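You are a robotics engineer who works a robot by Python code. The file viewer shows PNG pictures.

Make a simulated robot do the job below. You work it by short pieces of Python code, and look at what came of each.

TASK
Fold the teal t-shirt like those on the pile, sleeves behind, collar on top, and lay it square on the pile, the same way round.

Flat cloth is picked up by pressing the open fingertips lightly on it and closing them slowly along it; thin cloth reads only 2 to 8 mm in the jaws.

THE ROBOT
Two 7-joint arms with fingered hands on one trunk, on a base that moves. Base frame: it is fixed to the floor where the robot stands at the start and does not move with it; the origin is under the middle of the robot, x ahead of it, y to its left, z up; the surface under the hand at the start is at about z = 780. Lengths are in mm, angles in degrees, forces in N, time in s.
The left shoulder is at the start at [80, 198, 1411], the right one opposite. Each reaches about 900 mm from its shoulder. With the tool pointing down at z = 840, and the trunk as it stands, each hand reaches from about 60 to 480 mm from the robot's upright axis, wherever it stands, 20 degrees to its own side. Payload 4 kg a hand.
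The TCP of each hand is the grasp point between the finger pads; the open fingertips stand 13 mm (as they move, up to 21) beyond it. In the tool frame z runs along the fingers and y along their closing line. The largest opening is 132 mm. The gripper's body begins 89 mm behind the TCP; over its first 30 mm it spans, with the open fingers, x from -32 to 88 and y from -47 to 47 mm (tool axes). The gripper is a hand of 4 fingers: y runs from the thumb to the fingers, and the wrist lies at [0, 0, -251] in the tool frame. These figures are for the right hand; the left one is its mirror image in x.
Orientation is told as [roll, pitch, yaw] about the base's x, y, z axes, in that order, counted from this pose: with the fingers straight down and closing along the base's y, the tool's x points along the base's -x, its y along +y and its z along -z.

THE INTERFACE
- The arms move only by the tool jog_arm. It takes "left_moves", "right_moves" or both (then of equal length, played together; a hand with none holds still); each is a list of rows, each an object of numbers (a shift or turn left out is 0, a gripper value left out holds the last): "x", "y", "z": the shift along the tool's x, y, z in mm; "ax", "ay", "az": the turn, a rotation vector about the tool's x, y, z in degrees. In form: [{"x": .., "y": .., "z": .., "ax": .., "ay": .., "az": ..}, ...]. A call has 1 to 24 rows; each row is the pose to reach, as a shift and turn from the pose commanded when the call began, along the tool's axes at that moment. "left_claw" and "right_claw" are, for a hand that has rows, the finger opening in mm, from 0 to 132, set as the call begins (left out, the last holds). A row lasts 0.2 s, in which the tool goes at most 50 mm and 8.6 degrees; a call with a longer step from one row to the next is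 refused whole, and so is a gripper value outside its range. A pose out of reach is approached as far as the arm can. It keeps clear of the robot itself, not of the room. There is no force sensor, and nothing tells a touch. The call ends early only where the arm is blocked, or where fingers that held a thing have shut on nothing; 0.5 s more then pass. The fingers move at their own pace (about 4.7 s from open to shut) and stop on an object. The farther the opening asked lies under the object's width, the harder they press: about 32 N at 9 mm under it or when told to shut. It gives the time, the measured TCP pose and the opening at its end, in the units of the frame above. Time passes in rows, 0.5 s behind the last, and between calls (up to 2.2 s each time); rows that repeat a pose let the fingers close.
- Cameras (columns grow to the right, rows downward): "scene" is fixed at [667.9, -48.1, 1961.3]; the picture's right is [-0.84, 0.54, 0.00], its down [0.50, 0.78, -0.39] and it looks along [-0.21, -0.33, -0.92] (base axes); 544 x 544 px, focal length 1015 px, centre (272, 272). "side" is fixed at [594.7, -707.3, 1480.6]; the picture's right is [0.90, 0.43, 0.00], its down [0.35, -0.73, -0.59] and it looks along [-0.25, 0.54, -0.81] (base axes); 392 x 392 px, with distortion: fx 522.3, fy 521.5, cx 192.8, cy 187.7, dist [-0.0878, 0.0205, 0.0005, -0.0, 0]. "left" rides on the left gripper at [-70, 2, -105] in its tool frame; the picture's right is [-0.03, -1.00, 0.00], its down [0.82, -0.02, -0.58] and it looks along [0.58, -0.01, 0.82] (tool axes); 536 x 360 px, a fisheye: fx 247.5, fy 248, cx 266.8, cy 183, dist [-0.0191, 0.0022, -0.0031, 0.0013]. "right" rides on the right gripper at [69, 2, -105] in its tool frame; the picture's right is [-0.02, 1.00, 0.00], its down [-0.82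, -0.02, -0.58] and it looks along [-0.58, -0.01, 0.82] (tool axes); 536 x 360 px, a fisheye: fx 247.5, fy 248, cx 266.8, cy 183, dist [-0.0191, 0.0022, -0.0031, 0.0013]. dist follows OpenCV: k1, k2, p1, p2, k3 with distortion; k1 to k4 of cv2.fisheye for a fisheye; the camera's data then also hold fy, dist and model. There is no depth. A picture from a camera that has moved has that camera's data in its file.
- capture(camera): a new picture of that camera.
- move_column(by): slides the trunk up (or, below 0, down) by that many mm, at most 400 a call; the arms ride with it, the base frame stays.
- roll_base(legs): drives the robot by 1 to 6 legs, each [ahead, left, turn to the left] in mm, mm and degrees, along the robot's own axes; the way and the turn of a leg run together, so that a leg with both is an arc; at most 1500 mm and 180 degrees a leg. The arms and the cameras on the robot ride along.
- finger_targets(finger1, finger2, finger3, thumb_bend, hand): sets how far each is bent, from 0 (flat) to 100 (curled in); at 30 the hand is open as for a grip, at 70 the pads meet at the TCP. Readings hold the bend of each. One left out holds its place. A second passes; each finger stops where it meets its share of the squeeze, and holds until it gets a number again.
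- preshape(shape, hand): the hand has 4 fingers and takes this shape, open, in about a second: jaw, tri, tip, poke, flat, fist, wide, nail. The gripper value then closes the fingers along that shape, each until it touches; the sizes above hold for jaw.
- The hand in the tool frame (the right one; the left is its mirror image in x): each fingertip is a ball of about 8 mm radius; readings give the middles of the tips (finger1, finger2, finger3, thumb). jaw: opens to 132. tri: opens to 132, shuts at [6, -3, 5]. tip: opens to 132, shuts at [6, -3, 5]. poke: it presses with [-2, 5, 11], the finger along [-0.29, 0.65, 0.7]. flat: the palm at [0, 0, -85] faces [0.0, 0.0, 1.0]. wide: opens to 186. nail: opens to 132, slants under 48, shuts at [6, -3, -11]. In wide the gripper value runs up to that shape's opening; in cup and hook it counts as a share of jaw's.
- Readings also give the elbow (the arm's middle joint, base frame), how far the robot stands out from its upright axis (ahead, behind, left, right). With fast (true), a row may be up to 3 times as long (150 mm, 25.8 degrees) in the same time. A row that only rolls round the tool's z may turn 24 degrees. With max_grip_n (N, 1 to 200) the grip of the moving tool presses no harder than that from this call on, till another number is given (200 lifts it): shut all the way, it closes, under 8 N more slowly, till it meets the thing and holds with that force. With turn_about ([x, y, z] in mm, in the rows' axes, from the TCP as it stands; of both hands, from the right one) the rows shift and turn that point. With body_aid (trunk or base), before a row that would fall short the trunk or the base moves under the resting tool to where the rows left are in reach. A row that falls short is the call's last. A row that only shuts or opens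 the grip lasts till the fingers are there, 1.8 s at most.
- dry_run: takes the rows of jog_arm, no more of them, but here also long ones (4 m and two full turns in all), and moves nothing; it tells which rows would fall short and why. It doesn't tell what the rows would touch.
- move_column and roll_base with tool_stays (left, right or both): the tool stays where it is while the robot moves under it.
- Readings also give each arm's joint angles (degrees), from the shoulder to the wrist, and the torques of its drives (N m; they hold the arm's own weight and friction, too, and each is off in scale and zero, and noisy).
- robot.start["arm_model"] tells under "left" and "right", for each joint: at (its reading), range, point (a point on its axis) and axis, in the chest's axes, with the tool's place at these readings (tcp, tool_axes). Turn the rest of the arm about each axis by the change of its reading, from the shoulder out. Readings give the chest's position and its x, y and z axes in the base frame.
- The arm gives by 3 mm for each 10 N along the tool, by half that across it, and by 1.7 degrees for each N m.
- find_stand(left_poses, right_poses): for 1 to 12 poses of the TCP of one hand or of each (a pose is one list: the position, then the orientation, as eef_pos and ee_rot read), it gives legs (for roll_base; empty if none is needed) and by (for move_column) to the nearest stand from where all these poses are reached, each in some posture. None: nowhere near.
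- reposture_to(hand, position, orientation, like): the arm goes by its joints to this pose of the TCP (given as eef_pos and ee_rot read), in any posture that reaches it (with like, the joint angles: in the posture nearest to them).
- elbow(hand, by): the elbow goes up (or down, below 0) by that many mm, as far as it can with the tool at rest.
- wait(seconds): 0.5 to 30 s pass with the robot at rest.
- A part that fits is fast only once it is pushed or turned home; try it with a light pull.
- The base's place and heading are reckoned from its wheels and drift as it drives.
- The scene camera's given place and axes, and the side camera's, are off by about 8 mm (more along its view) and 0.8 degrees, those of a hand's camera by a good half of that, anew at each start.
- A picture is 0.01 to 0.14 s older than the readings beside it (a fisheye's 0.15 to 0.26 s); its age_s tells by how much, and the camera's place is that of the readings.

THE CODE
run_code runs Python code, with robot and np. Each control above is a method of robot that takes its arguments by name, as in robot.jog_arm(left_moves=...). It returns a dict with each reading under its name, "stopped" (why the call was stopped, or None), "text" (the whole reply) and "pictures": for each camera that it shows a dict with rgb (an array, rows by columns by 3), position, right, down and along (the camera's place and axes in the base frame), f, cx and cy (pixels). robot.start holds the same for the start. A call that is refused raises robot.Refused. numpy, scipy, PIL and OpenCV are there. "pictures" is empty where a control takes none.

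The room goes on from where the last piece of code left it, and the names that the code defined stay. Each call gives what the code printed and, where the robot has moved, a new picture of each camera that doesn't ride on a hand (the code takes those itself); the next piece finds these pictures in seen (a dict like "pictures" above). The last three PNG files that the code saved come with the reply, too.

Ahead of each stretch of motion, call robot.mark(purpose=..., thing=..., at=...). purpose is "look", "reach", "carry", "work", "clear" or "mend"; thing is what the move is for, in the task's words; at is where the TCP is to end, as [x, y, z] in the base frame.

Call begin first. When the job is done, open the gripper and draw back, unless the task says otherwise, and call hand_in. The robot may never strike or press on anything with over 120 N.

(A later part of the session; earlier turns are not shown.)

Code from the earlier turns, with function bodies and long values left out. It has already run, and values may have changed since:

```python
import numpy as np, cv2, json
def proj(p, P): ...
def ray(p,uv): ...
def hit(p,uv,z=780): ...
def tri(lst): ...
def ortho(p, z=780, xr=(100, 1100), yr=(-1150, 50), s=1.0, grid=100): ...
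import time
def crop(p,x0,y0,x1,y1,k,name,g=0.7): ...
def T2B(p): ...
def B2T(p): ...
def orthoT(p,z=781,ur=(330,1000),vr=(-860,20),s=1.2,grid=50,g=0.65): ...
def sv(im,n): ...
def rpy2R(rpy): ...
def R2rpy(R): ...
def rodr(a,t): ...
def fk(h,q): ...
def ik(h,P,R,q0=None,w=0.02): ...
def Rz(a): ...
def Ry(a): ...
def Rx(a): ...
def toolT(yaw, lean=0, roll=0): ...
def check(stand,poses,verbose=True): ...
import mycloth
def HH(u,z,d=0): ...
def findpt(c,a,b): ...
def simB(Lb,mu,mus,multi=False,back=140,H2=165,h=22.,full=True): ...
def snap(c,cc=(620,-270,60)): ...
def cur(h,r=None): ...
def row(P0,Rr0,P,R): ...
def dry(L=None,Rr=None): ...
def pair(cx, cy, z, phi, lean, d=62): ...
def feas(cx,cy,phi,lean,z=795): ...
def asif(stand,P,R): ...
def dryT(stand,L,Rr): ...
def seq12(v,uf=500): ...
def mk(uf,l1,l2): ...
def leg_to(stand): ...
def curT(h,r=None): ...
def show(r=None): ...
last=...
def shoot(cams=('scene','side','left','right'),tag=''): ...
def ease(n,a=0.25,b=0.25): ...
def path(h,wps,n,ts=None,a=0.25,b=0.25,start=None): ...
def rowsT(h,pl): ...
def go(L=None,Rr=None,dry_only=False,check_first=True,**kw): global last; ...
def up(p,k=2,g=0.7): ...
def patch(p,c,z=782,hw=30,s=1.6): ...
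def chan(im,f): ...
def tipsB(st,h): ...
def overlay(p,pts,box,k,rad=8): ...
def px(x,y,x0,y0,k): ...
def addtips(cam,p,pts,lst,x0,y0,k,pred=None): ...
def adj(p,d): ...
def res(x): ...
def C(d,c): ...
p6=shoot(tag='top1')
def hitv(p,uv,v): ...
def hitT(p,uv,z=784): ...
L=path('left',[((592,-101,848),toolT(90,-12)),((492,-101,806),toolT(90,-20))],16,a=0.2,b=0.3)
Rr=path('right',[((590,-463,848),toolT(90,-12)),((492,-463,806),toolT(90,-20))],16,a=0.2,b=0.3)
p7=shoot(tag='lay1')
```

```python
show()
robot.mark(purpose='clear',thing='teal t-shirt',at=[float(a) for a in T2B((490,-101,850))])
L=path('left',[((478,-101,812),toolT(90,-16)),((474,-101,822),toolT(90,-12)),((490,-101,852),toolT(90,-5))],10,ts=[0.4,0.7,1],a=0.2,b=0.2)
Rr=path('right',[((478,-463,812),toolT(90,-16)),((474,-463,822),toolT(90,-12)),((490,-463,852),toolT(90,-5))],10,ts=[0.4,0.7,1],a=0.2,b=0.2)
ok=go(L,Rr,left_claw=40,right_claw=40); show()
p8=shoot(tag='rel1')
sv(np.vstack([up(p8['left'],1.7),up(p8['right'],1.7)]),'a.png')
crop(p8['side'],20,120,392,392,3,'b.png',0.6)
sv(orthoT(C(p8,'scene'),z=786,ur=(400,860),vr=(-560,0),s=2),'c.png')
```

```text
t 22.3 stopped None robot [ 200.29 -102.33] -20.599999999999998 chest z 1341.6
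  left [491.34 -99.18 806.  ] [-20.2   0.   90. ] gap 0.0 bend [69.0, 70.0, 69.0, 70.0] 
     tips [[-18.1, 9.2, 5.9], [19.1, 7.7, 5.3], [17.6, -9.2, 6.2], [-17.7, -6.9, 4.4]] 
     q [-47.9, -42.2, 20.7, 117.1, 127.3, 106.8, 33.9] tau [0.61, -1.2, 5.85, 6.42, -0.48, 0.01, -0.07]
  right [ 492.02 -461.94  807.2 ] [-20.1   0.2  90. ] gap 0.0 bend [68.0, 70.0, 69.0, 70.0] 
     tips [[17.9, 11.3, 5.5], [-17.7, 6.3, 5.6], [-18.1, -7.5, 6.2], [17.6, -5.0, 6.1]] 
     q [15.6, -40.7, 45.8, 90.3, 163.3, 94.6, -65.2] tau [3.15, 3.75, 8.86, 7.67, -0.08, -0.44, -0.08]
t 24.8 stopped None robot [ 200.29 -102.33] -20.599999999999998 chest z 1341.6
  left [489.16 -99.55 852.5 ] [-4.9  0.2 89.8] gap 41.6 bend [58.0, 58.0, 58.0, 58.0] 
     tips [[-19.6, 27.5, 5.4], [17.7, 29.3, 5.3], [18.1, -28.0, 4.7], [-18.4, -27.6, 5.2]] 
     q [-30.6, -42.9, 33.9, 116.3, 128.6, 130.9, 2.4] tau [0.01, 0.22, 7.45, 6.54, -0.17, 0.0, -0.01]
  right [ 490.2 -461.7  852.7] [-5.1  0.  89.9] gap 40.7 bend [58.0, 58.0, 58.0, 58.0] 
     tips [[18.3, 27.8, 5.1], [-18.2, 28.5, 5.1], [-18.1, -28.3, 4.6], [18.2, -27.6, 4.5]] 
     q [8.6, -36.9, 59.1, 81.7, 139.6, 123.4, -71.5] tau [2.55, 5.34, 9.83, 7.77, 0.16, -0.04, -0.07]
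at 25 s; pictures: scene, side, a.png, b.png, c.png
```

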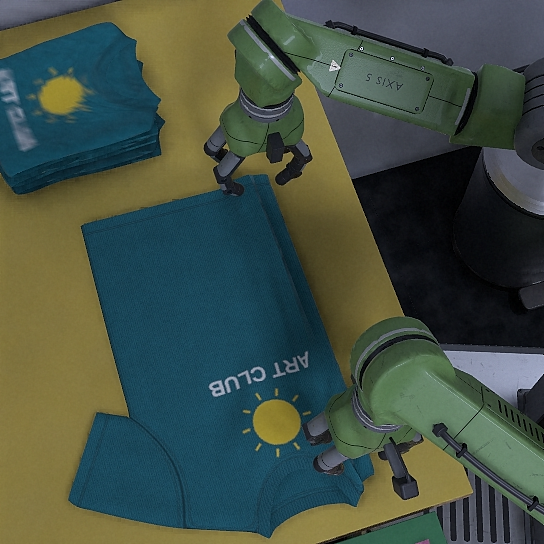

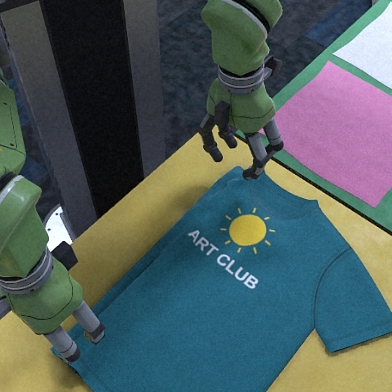

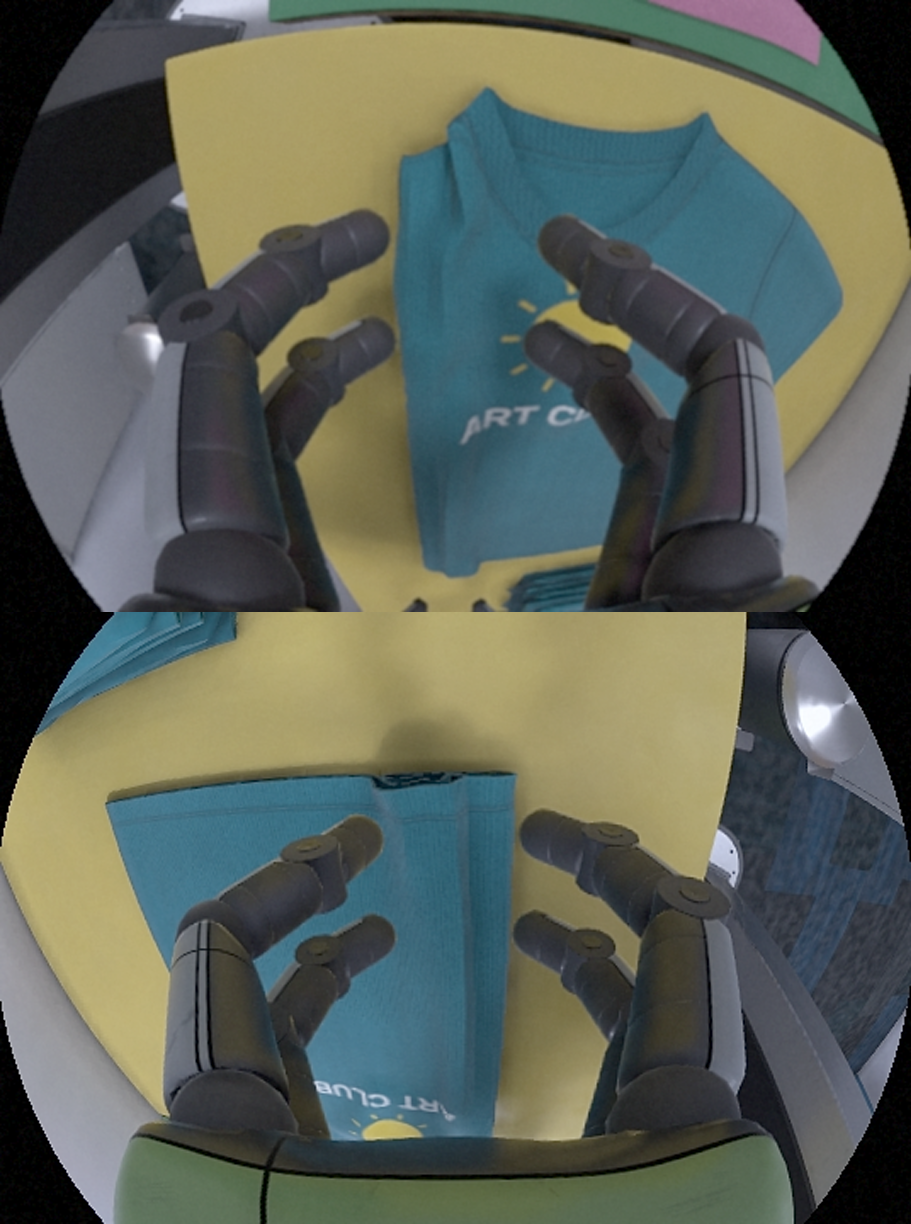

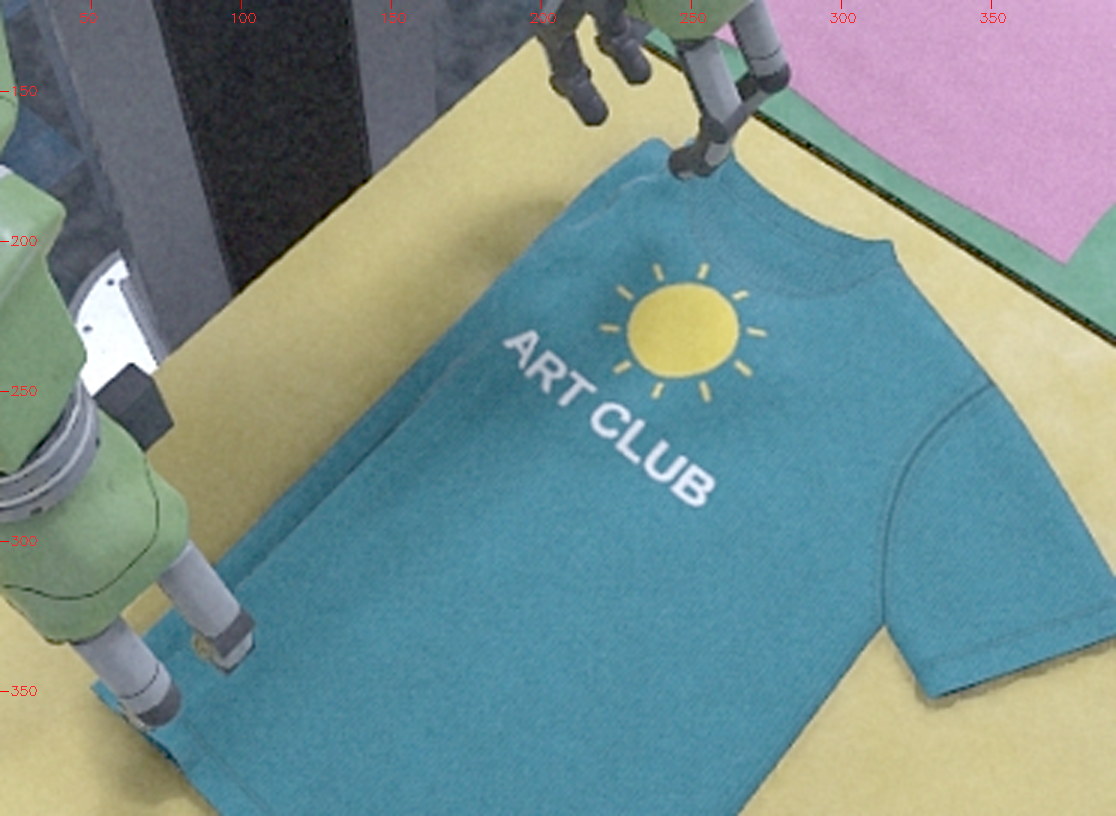

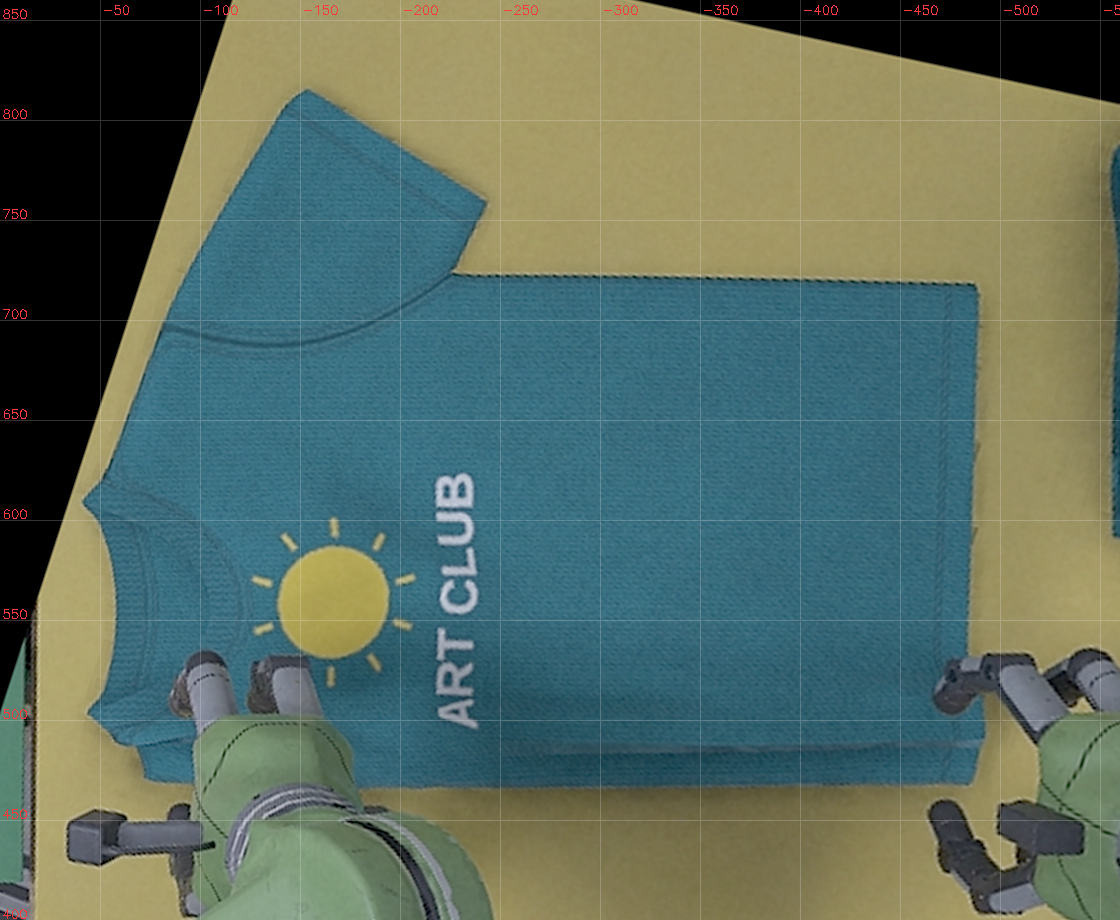

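```python
crop(p8['right'],205,80,315,135,10,'a.png',0.5)
crop(p8['left'],215,40,335,200,7,'b.png',0.6)
sv(np.hstack([orthoT(C(p8,'left'),z=788,ur=(440,640),vr=(-230,-20),s=3),orthoT(C(p8,'right'),z=788,ur=(440,640),vr=(-520,-330),s=3)]),'c.png')
```

```text
at 25 s; pictures: a.png, b.png, c.png
```

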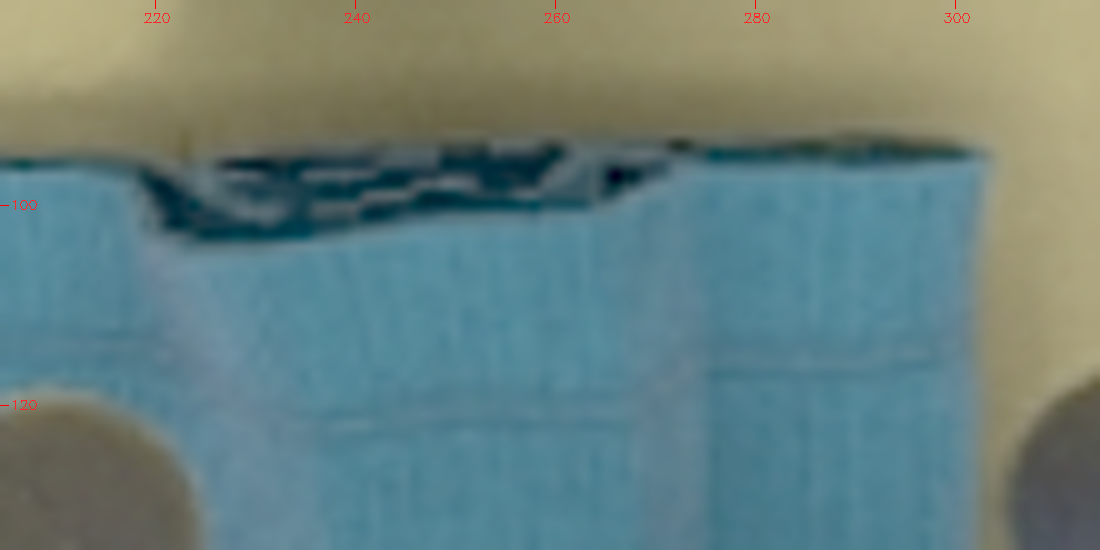

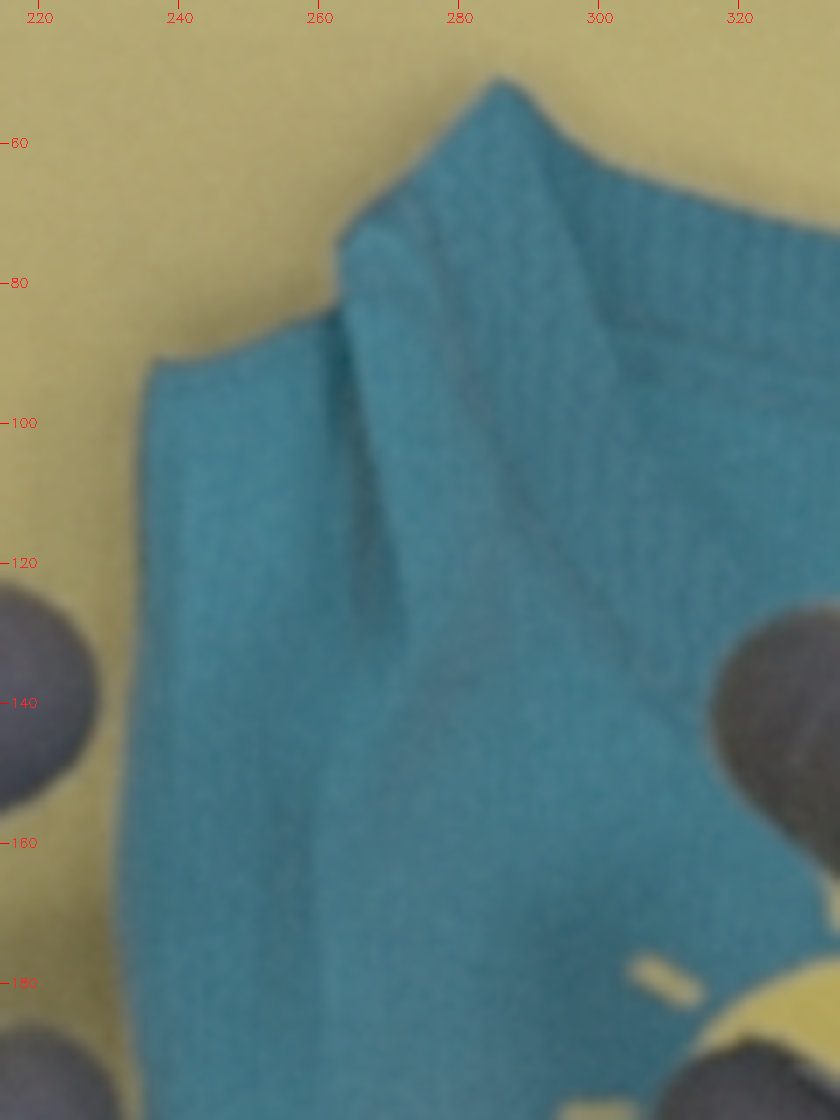

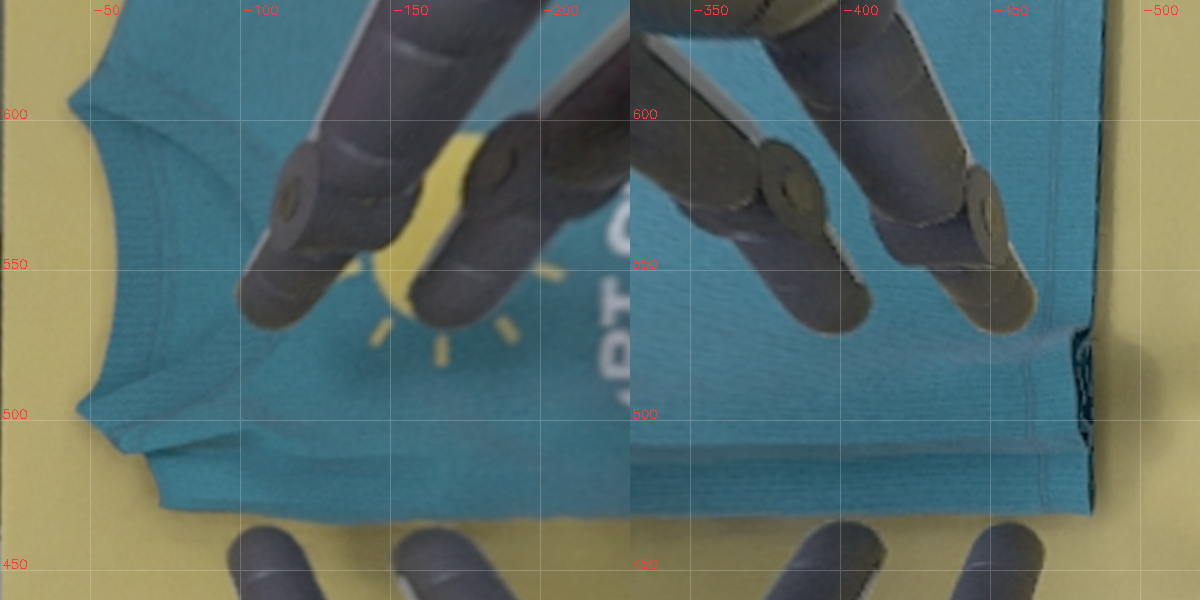

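```python
crop(p6['right'],170,55,310,135,8,'a.png',0.55)
pc=C(p6,'right')
for uv in [(181,70.5),(210,68),(232,67),(244,69),(252,74),(257,82),(259,92),(256,100),(253,106)]: print(uv,hitv(pc,uv,-491))
def seq2(v,du=0,ut=428,lt=-10,zt=950):
    return [((560,v,850),toolT(90)),((644+du,v,830),toolT(90)),((644+du,v,795),toolT(90)),((560,v,880),toolT(90,lt/2)),((ut,v,zt),toolT(90,lt)),((520,v,850),toolT(90,5)),((612,v,808),toolT(90,20))]
def asif(stand,P,R):
    u0,v0,hd=stand[:3]; x,y,h=last['robot x, y, heading']; Rs=Rz(h-hd)
    dz=last['chest position'][2]-stand[3] if len(stand)>3 else 0
    p=Rs@(np.array(P,float)-[u0,v0,0]); return p+[x,y,dz],Rs@R
for st in [(200.3,-102.3,-20.6),(200.3,-102.3,-20.6,1400),(150,-95,-20.6),(150,-95,-20.6,1380),(130,-100,-20.6,1380)]:
    for ut,lt in ((428,0),(428,-10),(455,-5)):
        print(st,ut,lt,dryT(st,seq2(-103,ut=ut,lt=lt),seq2(-459,ut=ut,lt=lt))[:330])
    cu=543
    L=[((cu+40,-120,880),toolT(45)),((cu+62,-266,860),toolT(0)),((cu+62,-266,800),toolT(0)),((cu+62,-266,950),toolT(0))]
    Rr=[((cu-62,-420,880),toolT(45)),((cu-62,-266,860),toolT(0)),((cu-62,-266,800),toolT(0)),((cu-62,-266,950),toolT(0))]
    print('     pick',dryT(st,L,Rr)[:330])
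```

```text
(181, 70.5) [ 797.58 -491.    772.61]
(210, 68) [ 758.02 -491.    779.6 ]
(232, 67) [ 730.7  -491.    785.71]
(244, 69) [ 714.2  -491.    806.72]
(252, 74) [ 702.25 -491.    840.61]
(257, 82) [ 694.39 -491.    878.33]
(259, 92) [ 690.26 -491.    910.68]
(256, 100) [ 690.42 -491.    929.52]
(253, 106) [ 690.92 -491.    941.01]
(200.3, -102.3, -20.6) 428 0 right hand would fall short: row 5 (row 5: the arm would meet the robot's body; short by 25.0 mm and 0.0 degrees; another posture of the arm reaches the last pose; with body_aid the robot looks for a place from which the rows are 
(200.3, -102.3, -20.6) 428 -10 every row is in reach
(200.3, -102.3, -20.6) 455 -5 every row is in reach
     pick every row is in reach
(200.3, -102.3, -20.6, 1400) 428 0 every row is in reach
(200.3, -102.3, -20.6, 1400) 428 -10 every row is in reach
(200.3, -102.3, -20.6, 1400) 455 -5 every row is in reach
     pick every row is in reach
(150, -95, -20.6) 428 0 every row is in reach
(150, -95, -20.6) 428 -10 every row is in reach
(150, -95, -20.6) 455 -5 every row is in reach
     pick every row is in reach
(150, -95, -20.6, 1380) 428 0 right hand would fall short: row 7 (row 7: the arm is stretched; short by 7.0 mm and 1.0 degrees; the last pose is in reach with the trunk moved by -150.0 mm; with body_aid the robot looks for a place from which the rows are in re
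(150, -95, -20.6, 1380) 428 -10 right hand would fall short: row 7 (row 7: the arm is stretched; short by 7.0 mm and 1.0 degrees; the last pose is in reach with the trunk moved by -150.0 mm; with body_aid the robot looks for a place from which the rows are in re
(150, -95, -20.6, 1380) 455 -5 right hand would fall short: row 7 (row 7: the arm is stretched; short by 7.0 mm and 1.0 degrees; the last pose is in reach with the trunk moved by -150.0 mm; with body_aid the robot looks for a place from which the rows are in re
     pick every row is in reach
(130, -100, -20.6, 1380) 428 0 right hand would fall short: row 7 (row 7: the arm is stretched; short by 17.0 mm and 3.0 degrees; the last pose is in reach with the trunk moved by -200.0 mm; with body_aid the robot looks for a place from which the rows are in r
(130, -100, -20.6, 1380) 428 -10 right hand would fall short: row 7 (row 7: the arm is stretched; short by 17.0 mm and 3.0 degrees; the last pose is in reach with the trunk moved by -200.0 mm; with body_aid the robot looks for a place from which the rows are in r
(130, -100, -20.6, 1380) 455 -5 right hand would fall short: row 7 (row 7: the arm is stretched; short by 17.0 mm and 3.0 degrees; the last pose is in reach with the trunk moved by -200.0 mm; with body_aid the robot looks for a place from which the rows are in r
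     pick every row is in reach
at 25 s; pictures: scene, side, a.png
```

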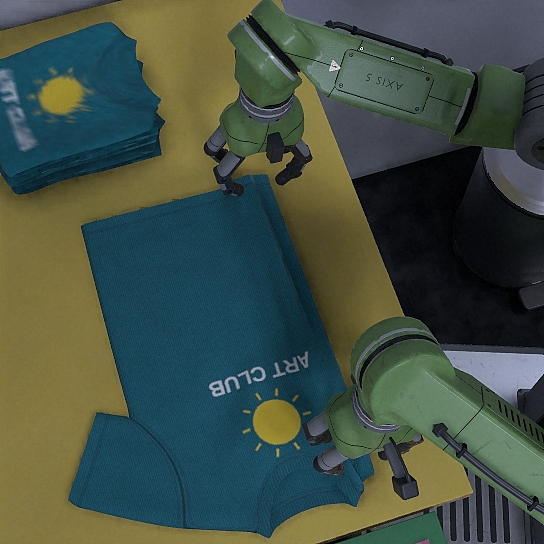

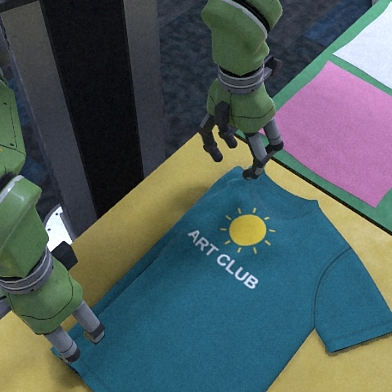

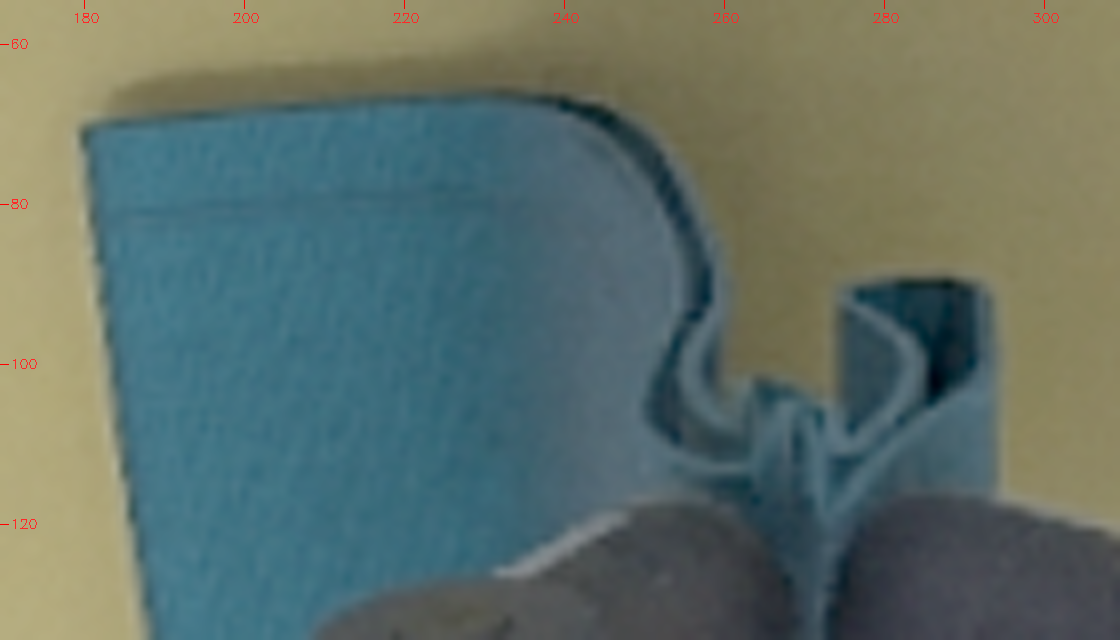

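```python
import copy
def base1(Lb,mu,mus):
    c=mycloth.Cloth(Lb=Lb,mu=mu,mus=mus,h=18.,th=3.5,dt=4e-4)
    c.grab(np.array(HH(571,0.)),[(1,0),(1,0)],G=19)
    c.move(HH(688,155,1),1.5); c.move(HH(590,55,1),1.2); c.move(HH(485,8,1),1.2); c.pins=None; c.run(.5)
    return c
def prof(c,b,col,im,k=2.5,u0=380):
    a=np.arange(-260,260,6.); 
    pf=[]
    for t in a:
        if np.hypot(c.P[:,0]-t,c.P[:,1]-b).min()<13: pf.append(findpt(c,t,b))
    pf=np.array(pf); cv2.polylines(im,[np.c_[(pf[:,0]-u0)*k,im.shape[0]-10-pf[:,2]*k].astype(np.int32)],False,col,1,cv2.LINE_AA)
def findpt(c,a,b):
    Tm=c.P[c.T]; M=np.concatenate([Tm.transpose(0,2,1),np.ones((len(Tm),1,3))],1); w=np.linalg.solve(M,np.tile([a,b,1.],(len(Tm),1))[...,None])[...,0]
    j=np.argmax(w.min(1)); return w[j]@c.x[c.T[j]]
def side(c):
    im=np.full((300,450,3),255,np.uint8); prof(c,-150,(255,0,0),im,1.5); prof(c,-300,(0,150,0),im,1.5); prof(c,-470,(0,0,255),im,1.5); return im
t0=time.time(); B1=base1(14,.6,.6); print(findpt(B1,0,-300),findpt(B1,-166,-400),B1.x[:,0].min(),time.time()-t0)
out=[]
for pathpts in ([(428,158),(525,55),(618,12)],[(455,158),(540,55),(618,12)]):
    c=copy.deepcopy(B1); u2=findpt(c,88,-270)[0]; r=[]
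    c.grab(np.array(HH(u2,0.)),[(1,0),(1,0)],sel=c.P[:,0]>0,G=19)
    c.move(HH(u2-70,90,1),.8); c.move(HH(*pathpts[0],1),1.); c.run(.3); r.append(side(c))
    c.move(HH(*pathpts[1],1),1.2); r.append(side(c)); c.move(HH(*pathpts[2],1),1.2); c.pins=None; c.run(.5)
    r.append(side(c)); r.append(mycloth.draw(c.x,c.T,c.P,eye=(0,0,-1),c=(550,-270,0),size=(350,300),k=0.7)); out.append(np.hstack(r))
    print(u2,findpt(c,0,-300),findpt(c,-166,-400),c.x[:,0].min(),c.x[:,0].max(),time.time()-t0)
sv(np.vstack(out),'a.png')
```

```text
[ 558.31 -299.92    1.81] [ 539.4  -400.27    1.75] 465.1631715404813 5.960187196731567
646.4970633170328 [ 550.46 -299.95    4.89] [ 546.69 -397.9     1.75] 461.366182634248 642.5240656649376 14.032971620559692
646.4970633170328 [ 550.31 -300.06    5.01] [ 546.89 -398.53    1.75] 462.47148312986116 642.4037755409831 22.26175618171692
at 25 s; pictures: a.png
```

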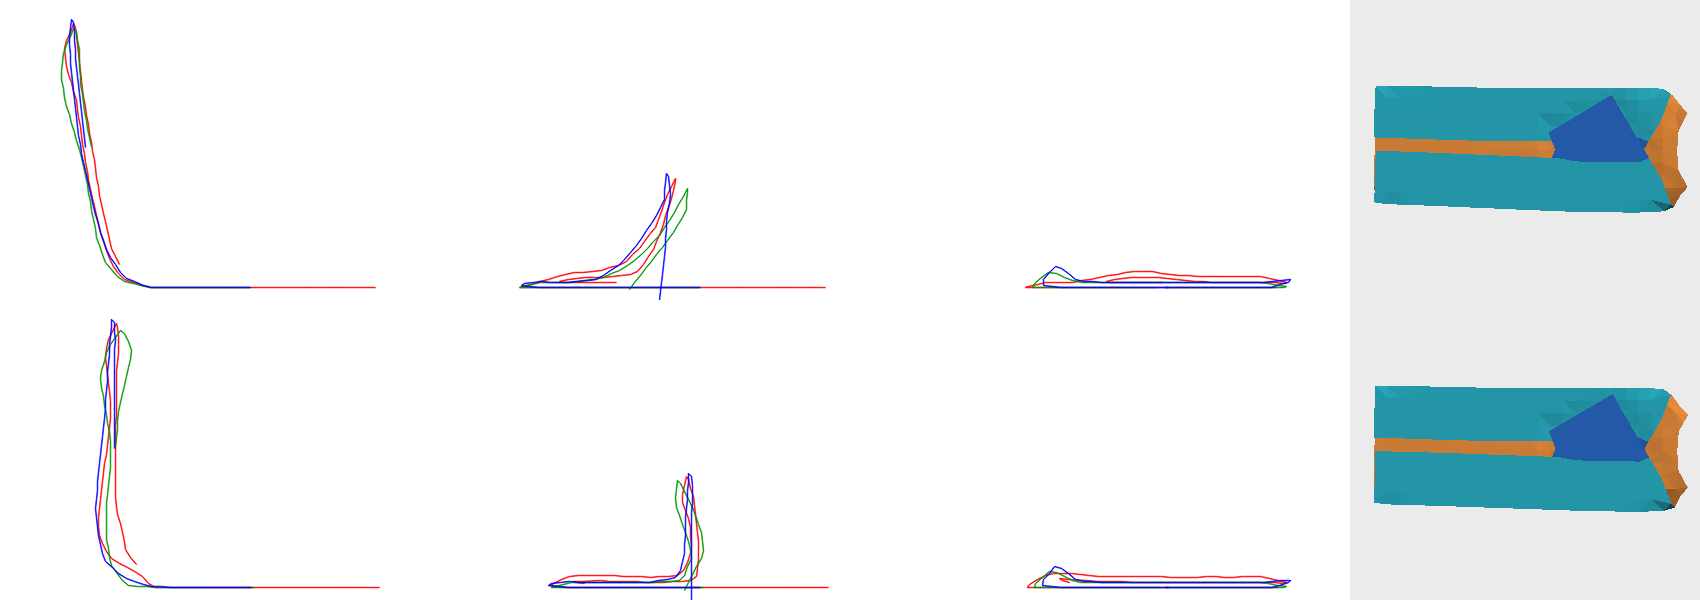

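```python
robot.mark(purpose='reach',thing='teal t-shirt',at=[float(a) for a in T2B((647,-102,795))])
L=path('left',[((600,-102,850),toolT(90,-1)),((647,-102,815),toolT(90)),((647,-102,795),toolT(90))],13,ts=[0.5,0.86,1],a=0.25,b=0.5)
Rr=path('right',[((597,-460,850),toolT(90,-1)),((642,-458,815),toolT(90)),((642,-458,795),toolT(90))],13,ts=[0.5,0.86,1],a=0.25,b=0.5)
ok=go(L,Rr,left_claw=33,right_claw=33); show()
p9=shoot(tag='touch2')
sv(np.vstack([up(p9['left'],1.7),up(p9['right'],1.7)]),'a.png')
```

```text
t 27.8 stopped None robot [ 200.29 -102.33] -20.599999999999998 chest z 1341.8
  left [ 646.33 -100.95  796.6 ] [ 0.   0.1 89.8] gap 33.4 bend [60.0, 60.0, 60.0, 60.0] 
     tips [[-17.6, 23.6, 4.8], [17.6, 24.7, 4.5], [18.6, -23.9, 5.1], [-18.4, -24.1, 5.1]] 
     q [-6.7, -15.9, 31.1, 85.3, 136.1, 125.2, -16.9] tau [-0.27, 6.29, 8.87, 5.28, 0.11, -0.02, 0.0]
  right [ 642.63 -456.9   796.9 ] [-0.2 -0.1 90. ] gap 32.8 bend [60.0, 60.0, 60.0, 60.0] 
     tips [[17.9, 24.9, 4.6], [-18.3, 24.5, 4.9], [-18.5, -25.1, 4.8], [17.6, -24.3, 5.2]] 
     q [-2.4, 4.4, 38.1, 49.4, 143.6, 111.9, -54.6] tau [2.02, 10.91, 10.54, 6.71, -0.03, 0.04, -0.02]
at 28 s; pictures: scene, side, a.png
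```

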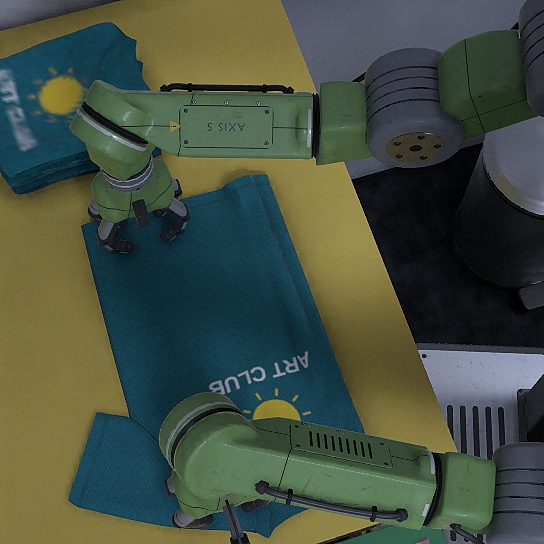

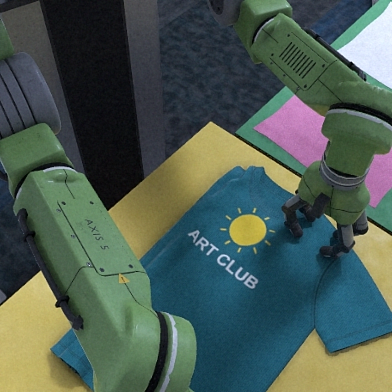

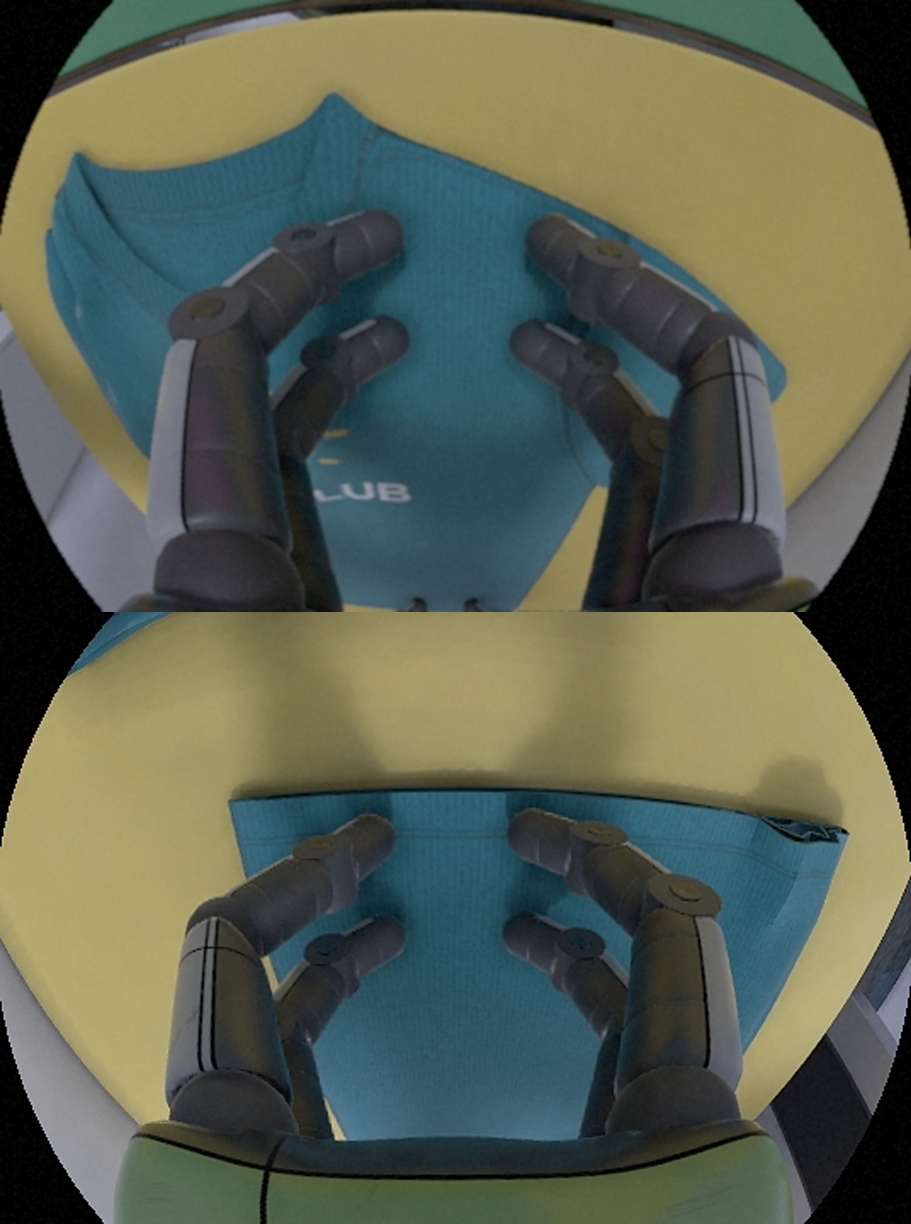

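```python
robot.mark(purpose='work',thing='teal t-shirt',at=[float(a) for a in T2B((632,-102,795))])
L=path('left',[((632,-102,795),toolT(90))],6,a=0,b=0); L+=[L[-1]]
Rr=path('right',[((627,-458,795),toolT(90))],6,a=0,b=0); Rr+=[Rr[-1]]
ok=go(L,Rr,check_first=False,left_claw=0,right_claw=0); show()
p10=shoot(tag='pinch2')
sv(np.vstack([up(p10['left'],1.7),up(p10['right'],1.7)]),'a.png')
crop(p10['right'],215,80,325,220,7,'b.png',0.55)
crop(p10['side'],150,170,392,392,4,'c.png',0.6)
```

```text
t 29.7 stopped None robot [ 200.38 -102.31] -20.599999999999998 chest z 1341.8
  left [ 632.83 -101.52  797.8 ] [-0.3  0.1 89.7] gap 0.0 bend [69.0, 69.0, 68.0, 70.0] 
     tips [[-18.1, 9.5, 6.2], [18.1, 8.4, 6.0], [18.9, -9.7, 7.1], [-17.4, -9.3, 7.1]] 
     q [-8.0, -18.2, 31.4, 87.7, 135.9, 125.3, -15.8] tau [0.22, 3.5, 7.3, 4.42, 0.14, 0.29, -0.1]
  right [ 627.97 -457.36  798.6 ] [-0.3 -0.1 90. ] gap 0.0 bend [68.0, 69.0, 69.0, 70.0] 
     tips [[17.9, 10.9, 6.4], [-16.7, 8.0, 6.8], [-18.0, -8.2, 7.0], [17.3, -6.4, 5.2]] 
     q [-1.8, 0.6, 40.3, 52.2, 142.9, 113.4, -56.1] tau [2.63, 9.27, 8.75, 4.85, -0.05, 0.04, -0.05]
at 30 s; pictures: scene, side, a.png, b.png, c.png
```

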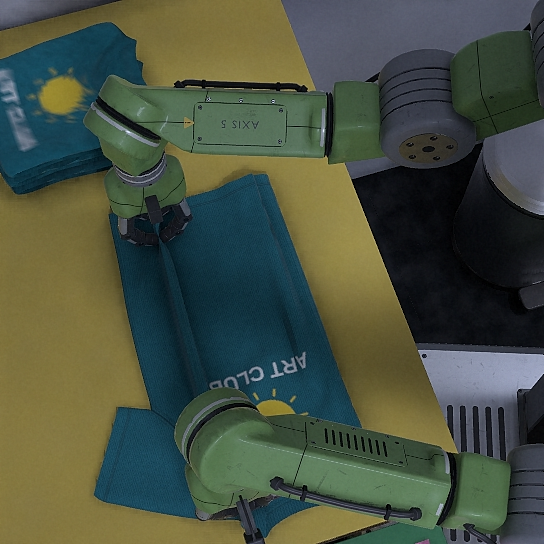

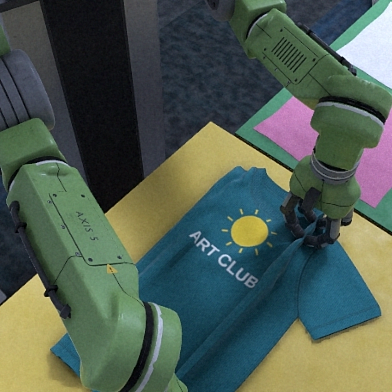

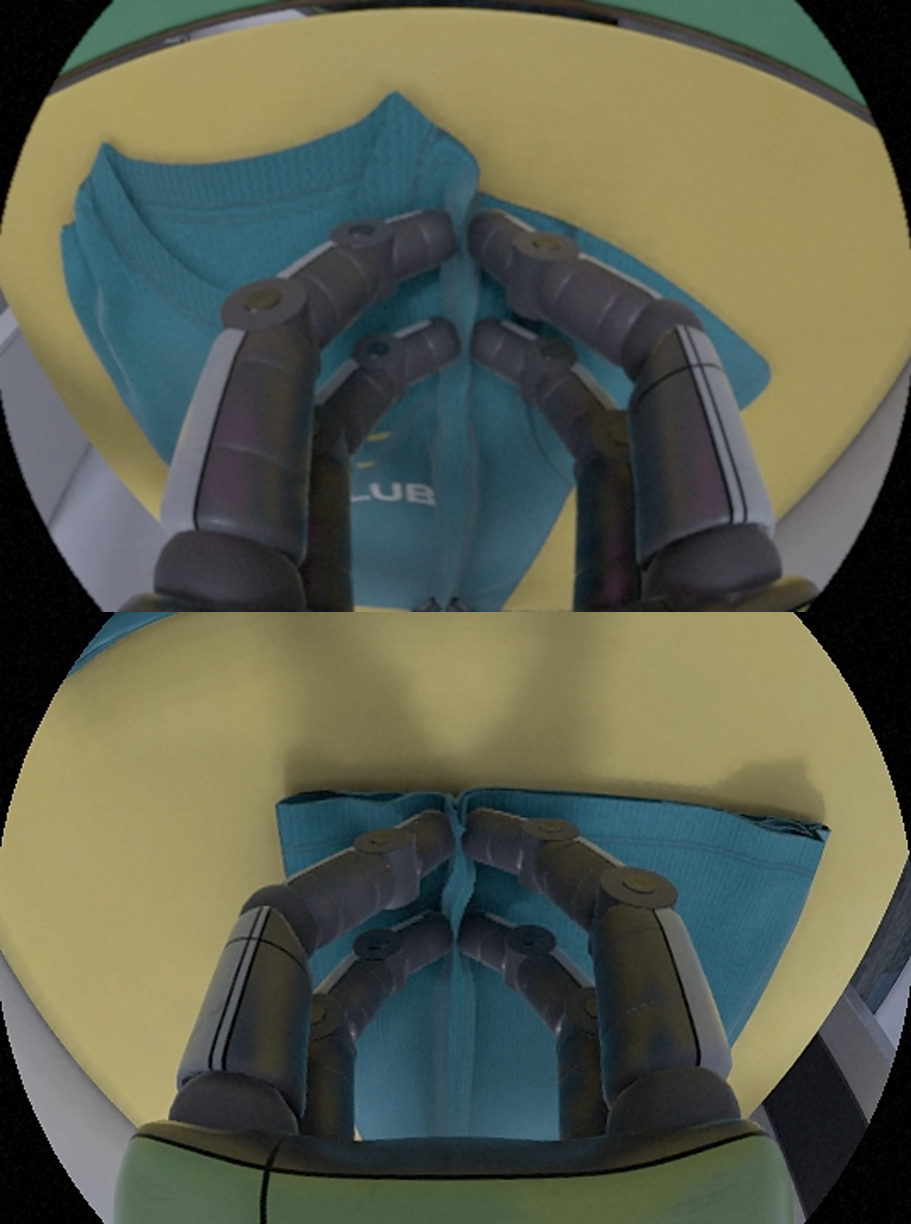

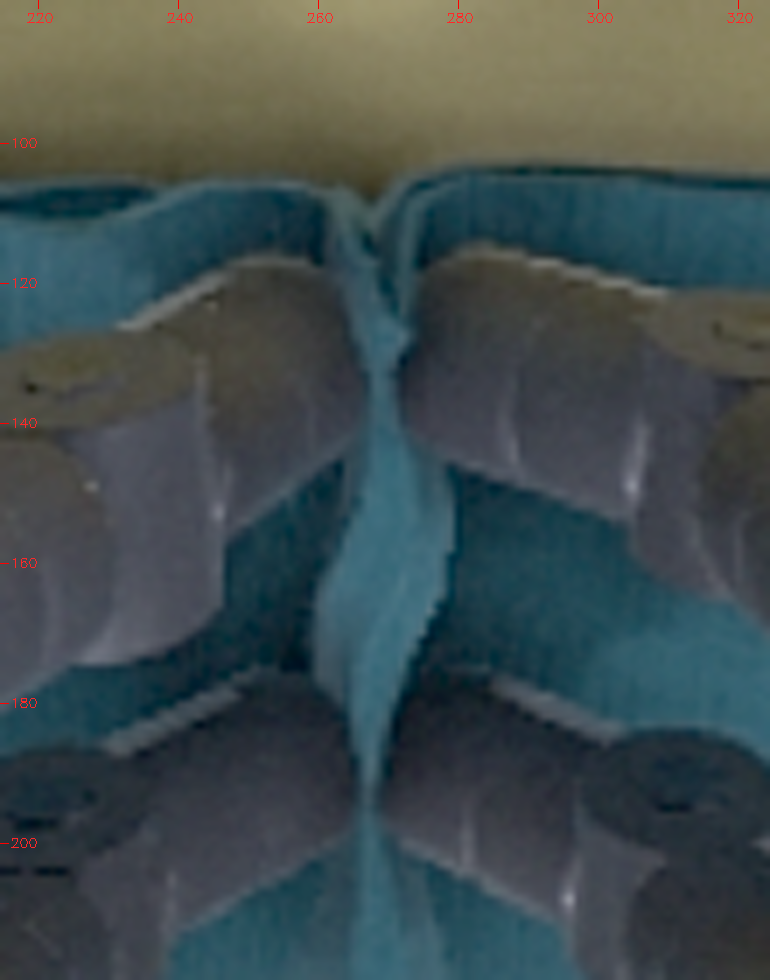

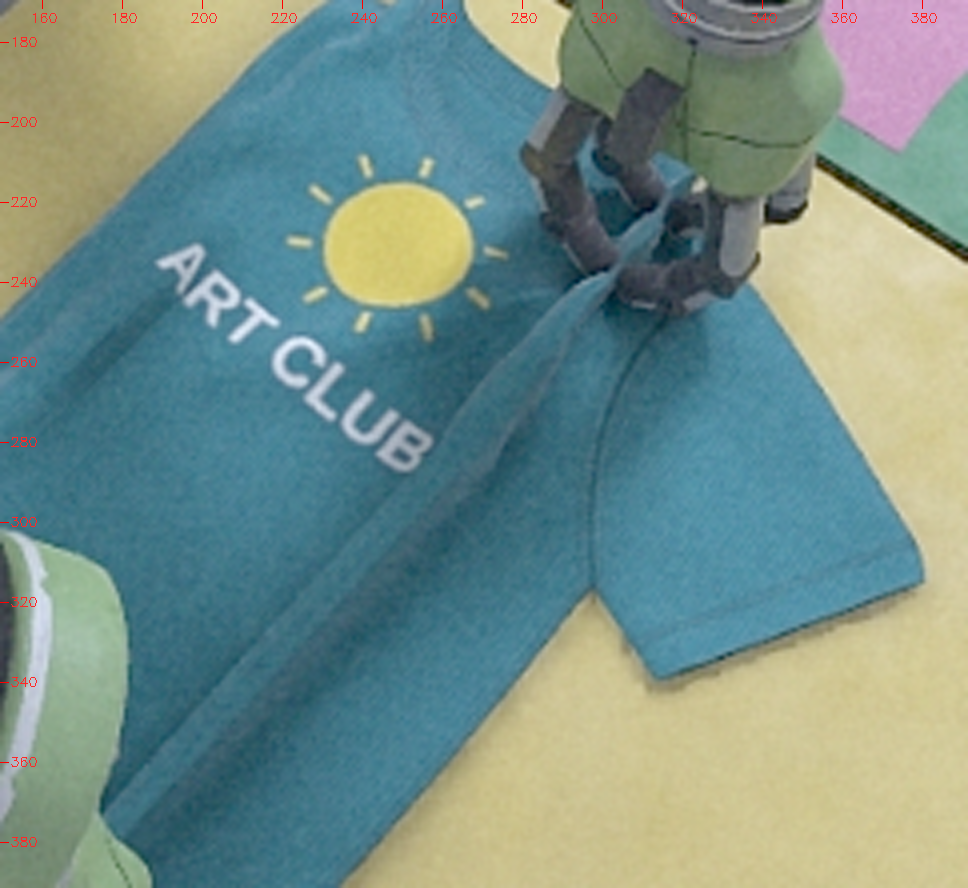

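```python
robot.mark(purpose='work',thing='teal t-shirt',at=[float(a) for a in T2B((442,-100,962))])
L=path('left',[((622,-101.5,820),toolT(90)),((545,-100.5,895),toolT(90,-5)),((442,-100,962),toolT(90,-10))],16,a=0.35,b=0.3)
Rr=path('right',[((617,-458.5,820),toolT(90)),((542,-459.5,895),toolT(90,-5)),((440,-460,962),toolT(90,-10))],16,a=0.35,b=0.3)
ok=go(L,Rr); show()
p11=shoot(tag='top2')
sv(np.vstack([up(p11['left'],1.7),up(p11['right'],1.7)]),'a.png')
crop(p11['side'],20,60,392,392,3,'b.png',0.6)
sv(orthoT(C(p11,'scene'),z=784,ur=(360,760),vr=(-640,0),s=1.8),'c.png')
```

```text
STOPPED stopped in row 13 (right hand): the arm was blocked; the commanded pose is now the measured one t: 33.8
left_eef_pos: [453.8, -221.9, 930.9]
left_ee_rot: [-7.4, 0.1, 74.9]
left_finger_gap: 0.0
left_shape: jaw
left_bend: [70.0, 71.0, 69.0, 70.0]
left_fingertips: [[-18.0, 9.8, 5.6], [18.0, 6.0, 4.8], [18.0, -10.0, 5.7], [-17.8, -7.5, 6.9]]
left_joint angles: [-31.6, -50.4, 50.9, 117.9, 111.7, 150.2, -12.9]
left_joint torques: [0.84, 0.7, 8.62, 6.26, -0.15, -0.04, -0.09]
left_elbow: [310.0, 51.0, 1067.0]
right_eef_pos: [361.9, -569.5, 932.5]
right_ee_rot: [-7.9, 0.1, 75.3]
right_finger_gap: 0.0
right_shape: jaw
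right_bend: [69.0, 70.0, 70.0, 70.0]
right_fingertips: [[18.1, 10.0, 5.8], [-18.
t 33.8 stopped stopped in row 13 (right hand): the arm was blocked; the commanded pose is now the measured one robot [ 200.29 -102.33] -20.599999999999998 chest z 1341.6
  left [495.43 -98.62 930.9 ] [-7.4  0.1 89.7] gap 0.0 bend [70.0, 71.0, 69.0, 70.0] 
     tips [[-18.0, 9.8, 5.6], [18.0, 6.0, 4.8], [18.0, -10.0, 5.7], [-17.8, -7.5, 6.9]] 
     q [-31.6, -50.4, 50.9, 117.9, 111.7, 150.2, -12.9] tau [0.84, 0.7, 8.62, 6.26, -0.15, -0.04, -0.09]
  right [ 495.37 -458.16  932.5 ] [-7.9  0.1 90.1] gap 0.0 bend [69.0, 70.0, 70.0, 70.0] 
     tips [[18.1, 10.0, 5.8], [-18.1, 7.0, 6.0], [-18.0, -7.0, 6.8], [18.5, -5.1, 6.1]] 
     q [8.7, -42.0, 70.9, 85.9, 131.8, 137.5, -80.1] tau [3.46, 4.26, 10.31, 7.3, -0.12, -0.01, -0.04]
at 35 s; pictures: scene, side, a.png, b.png, c.png
```

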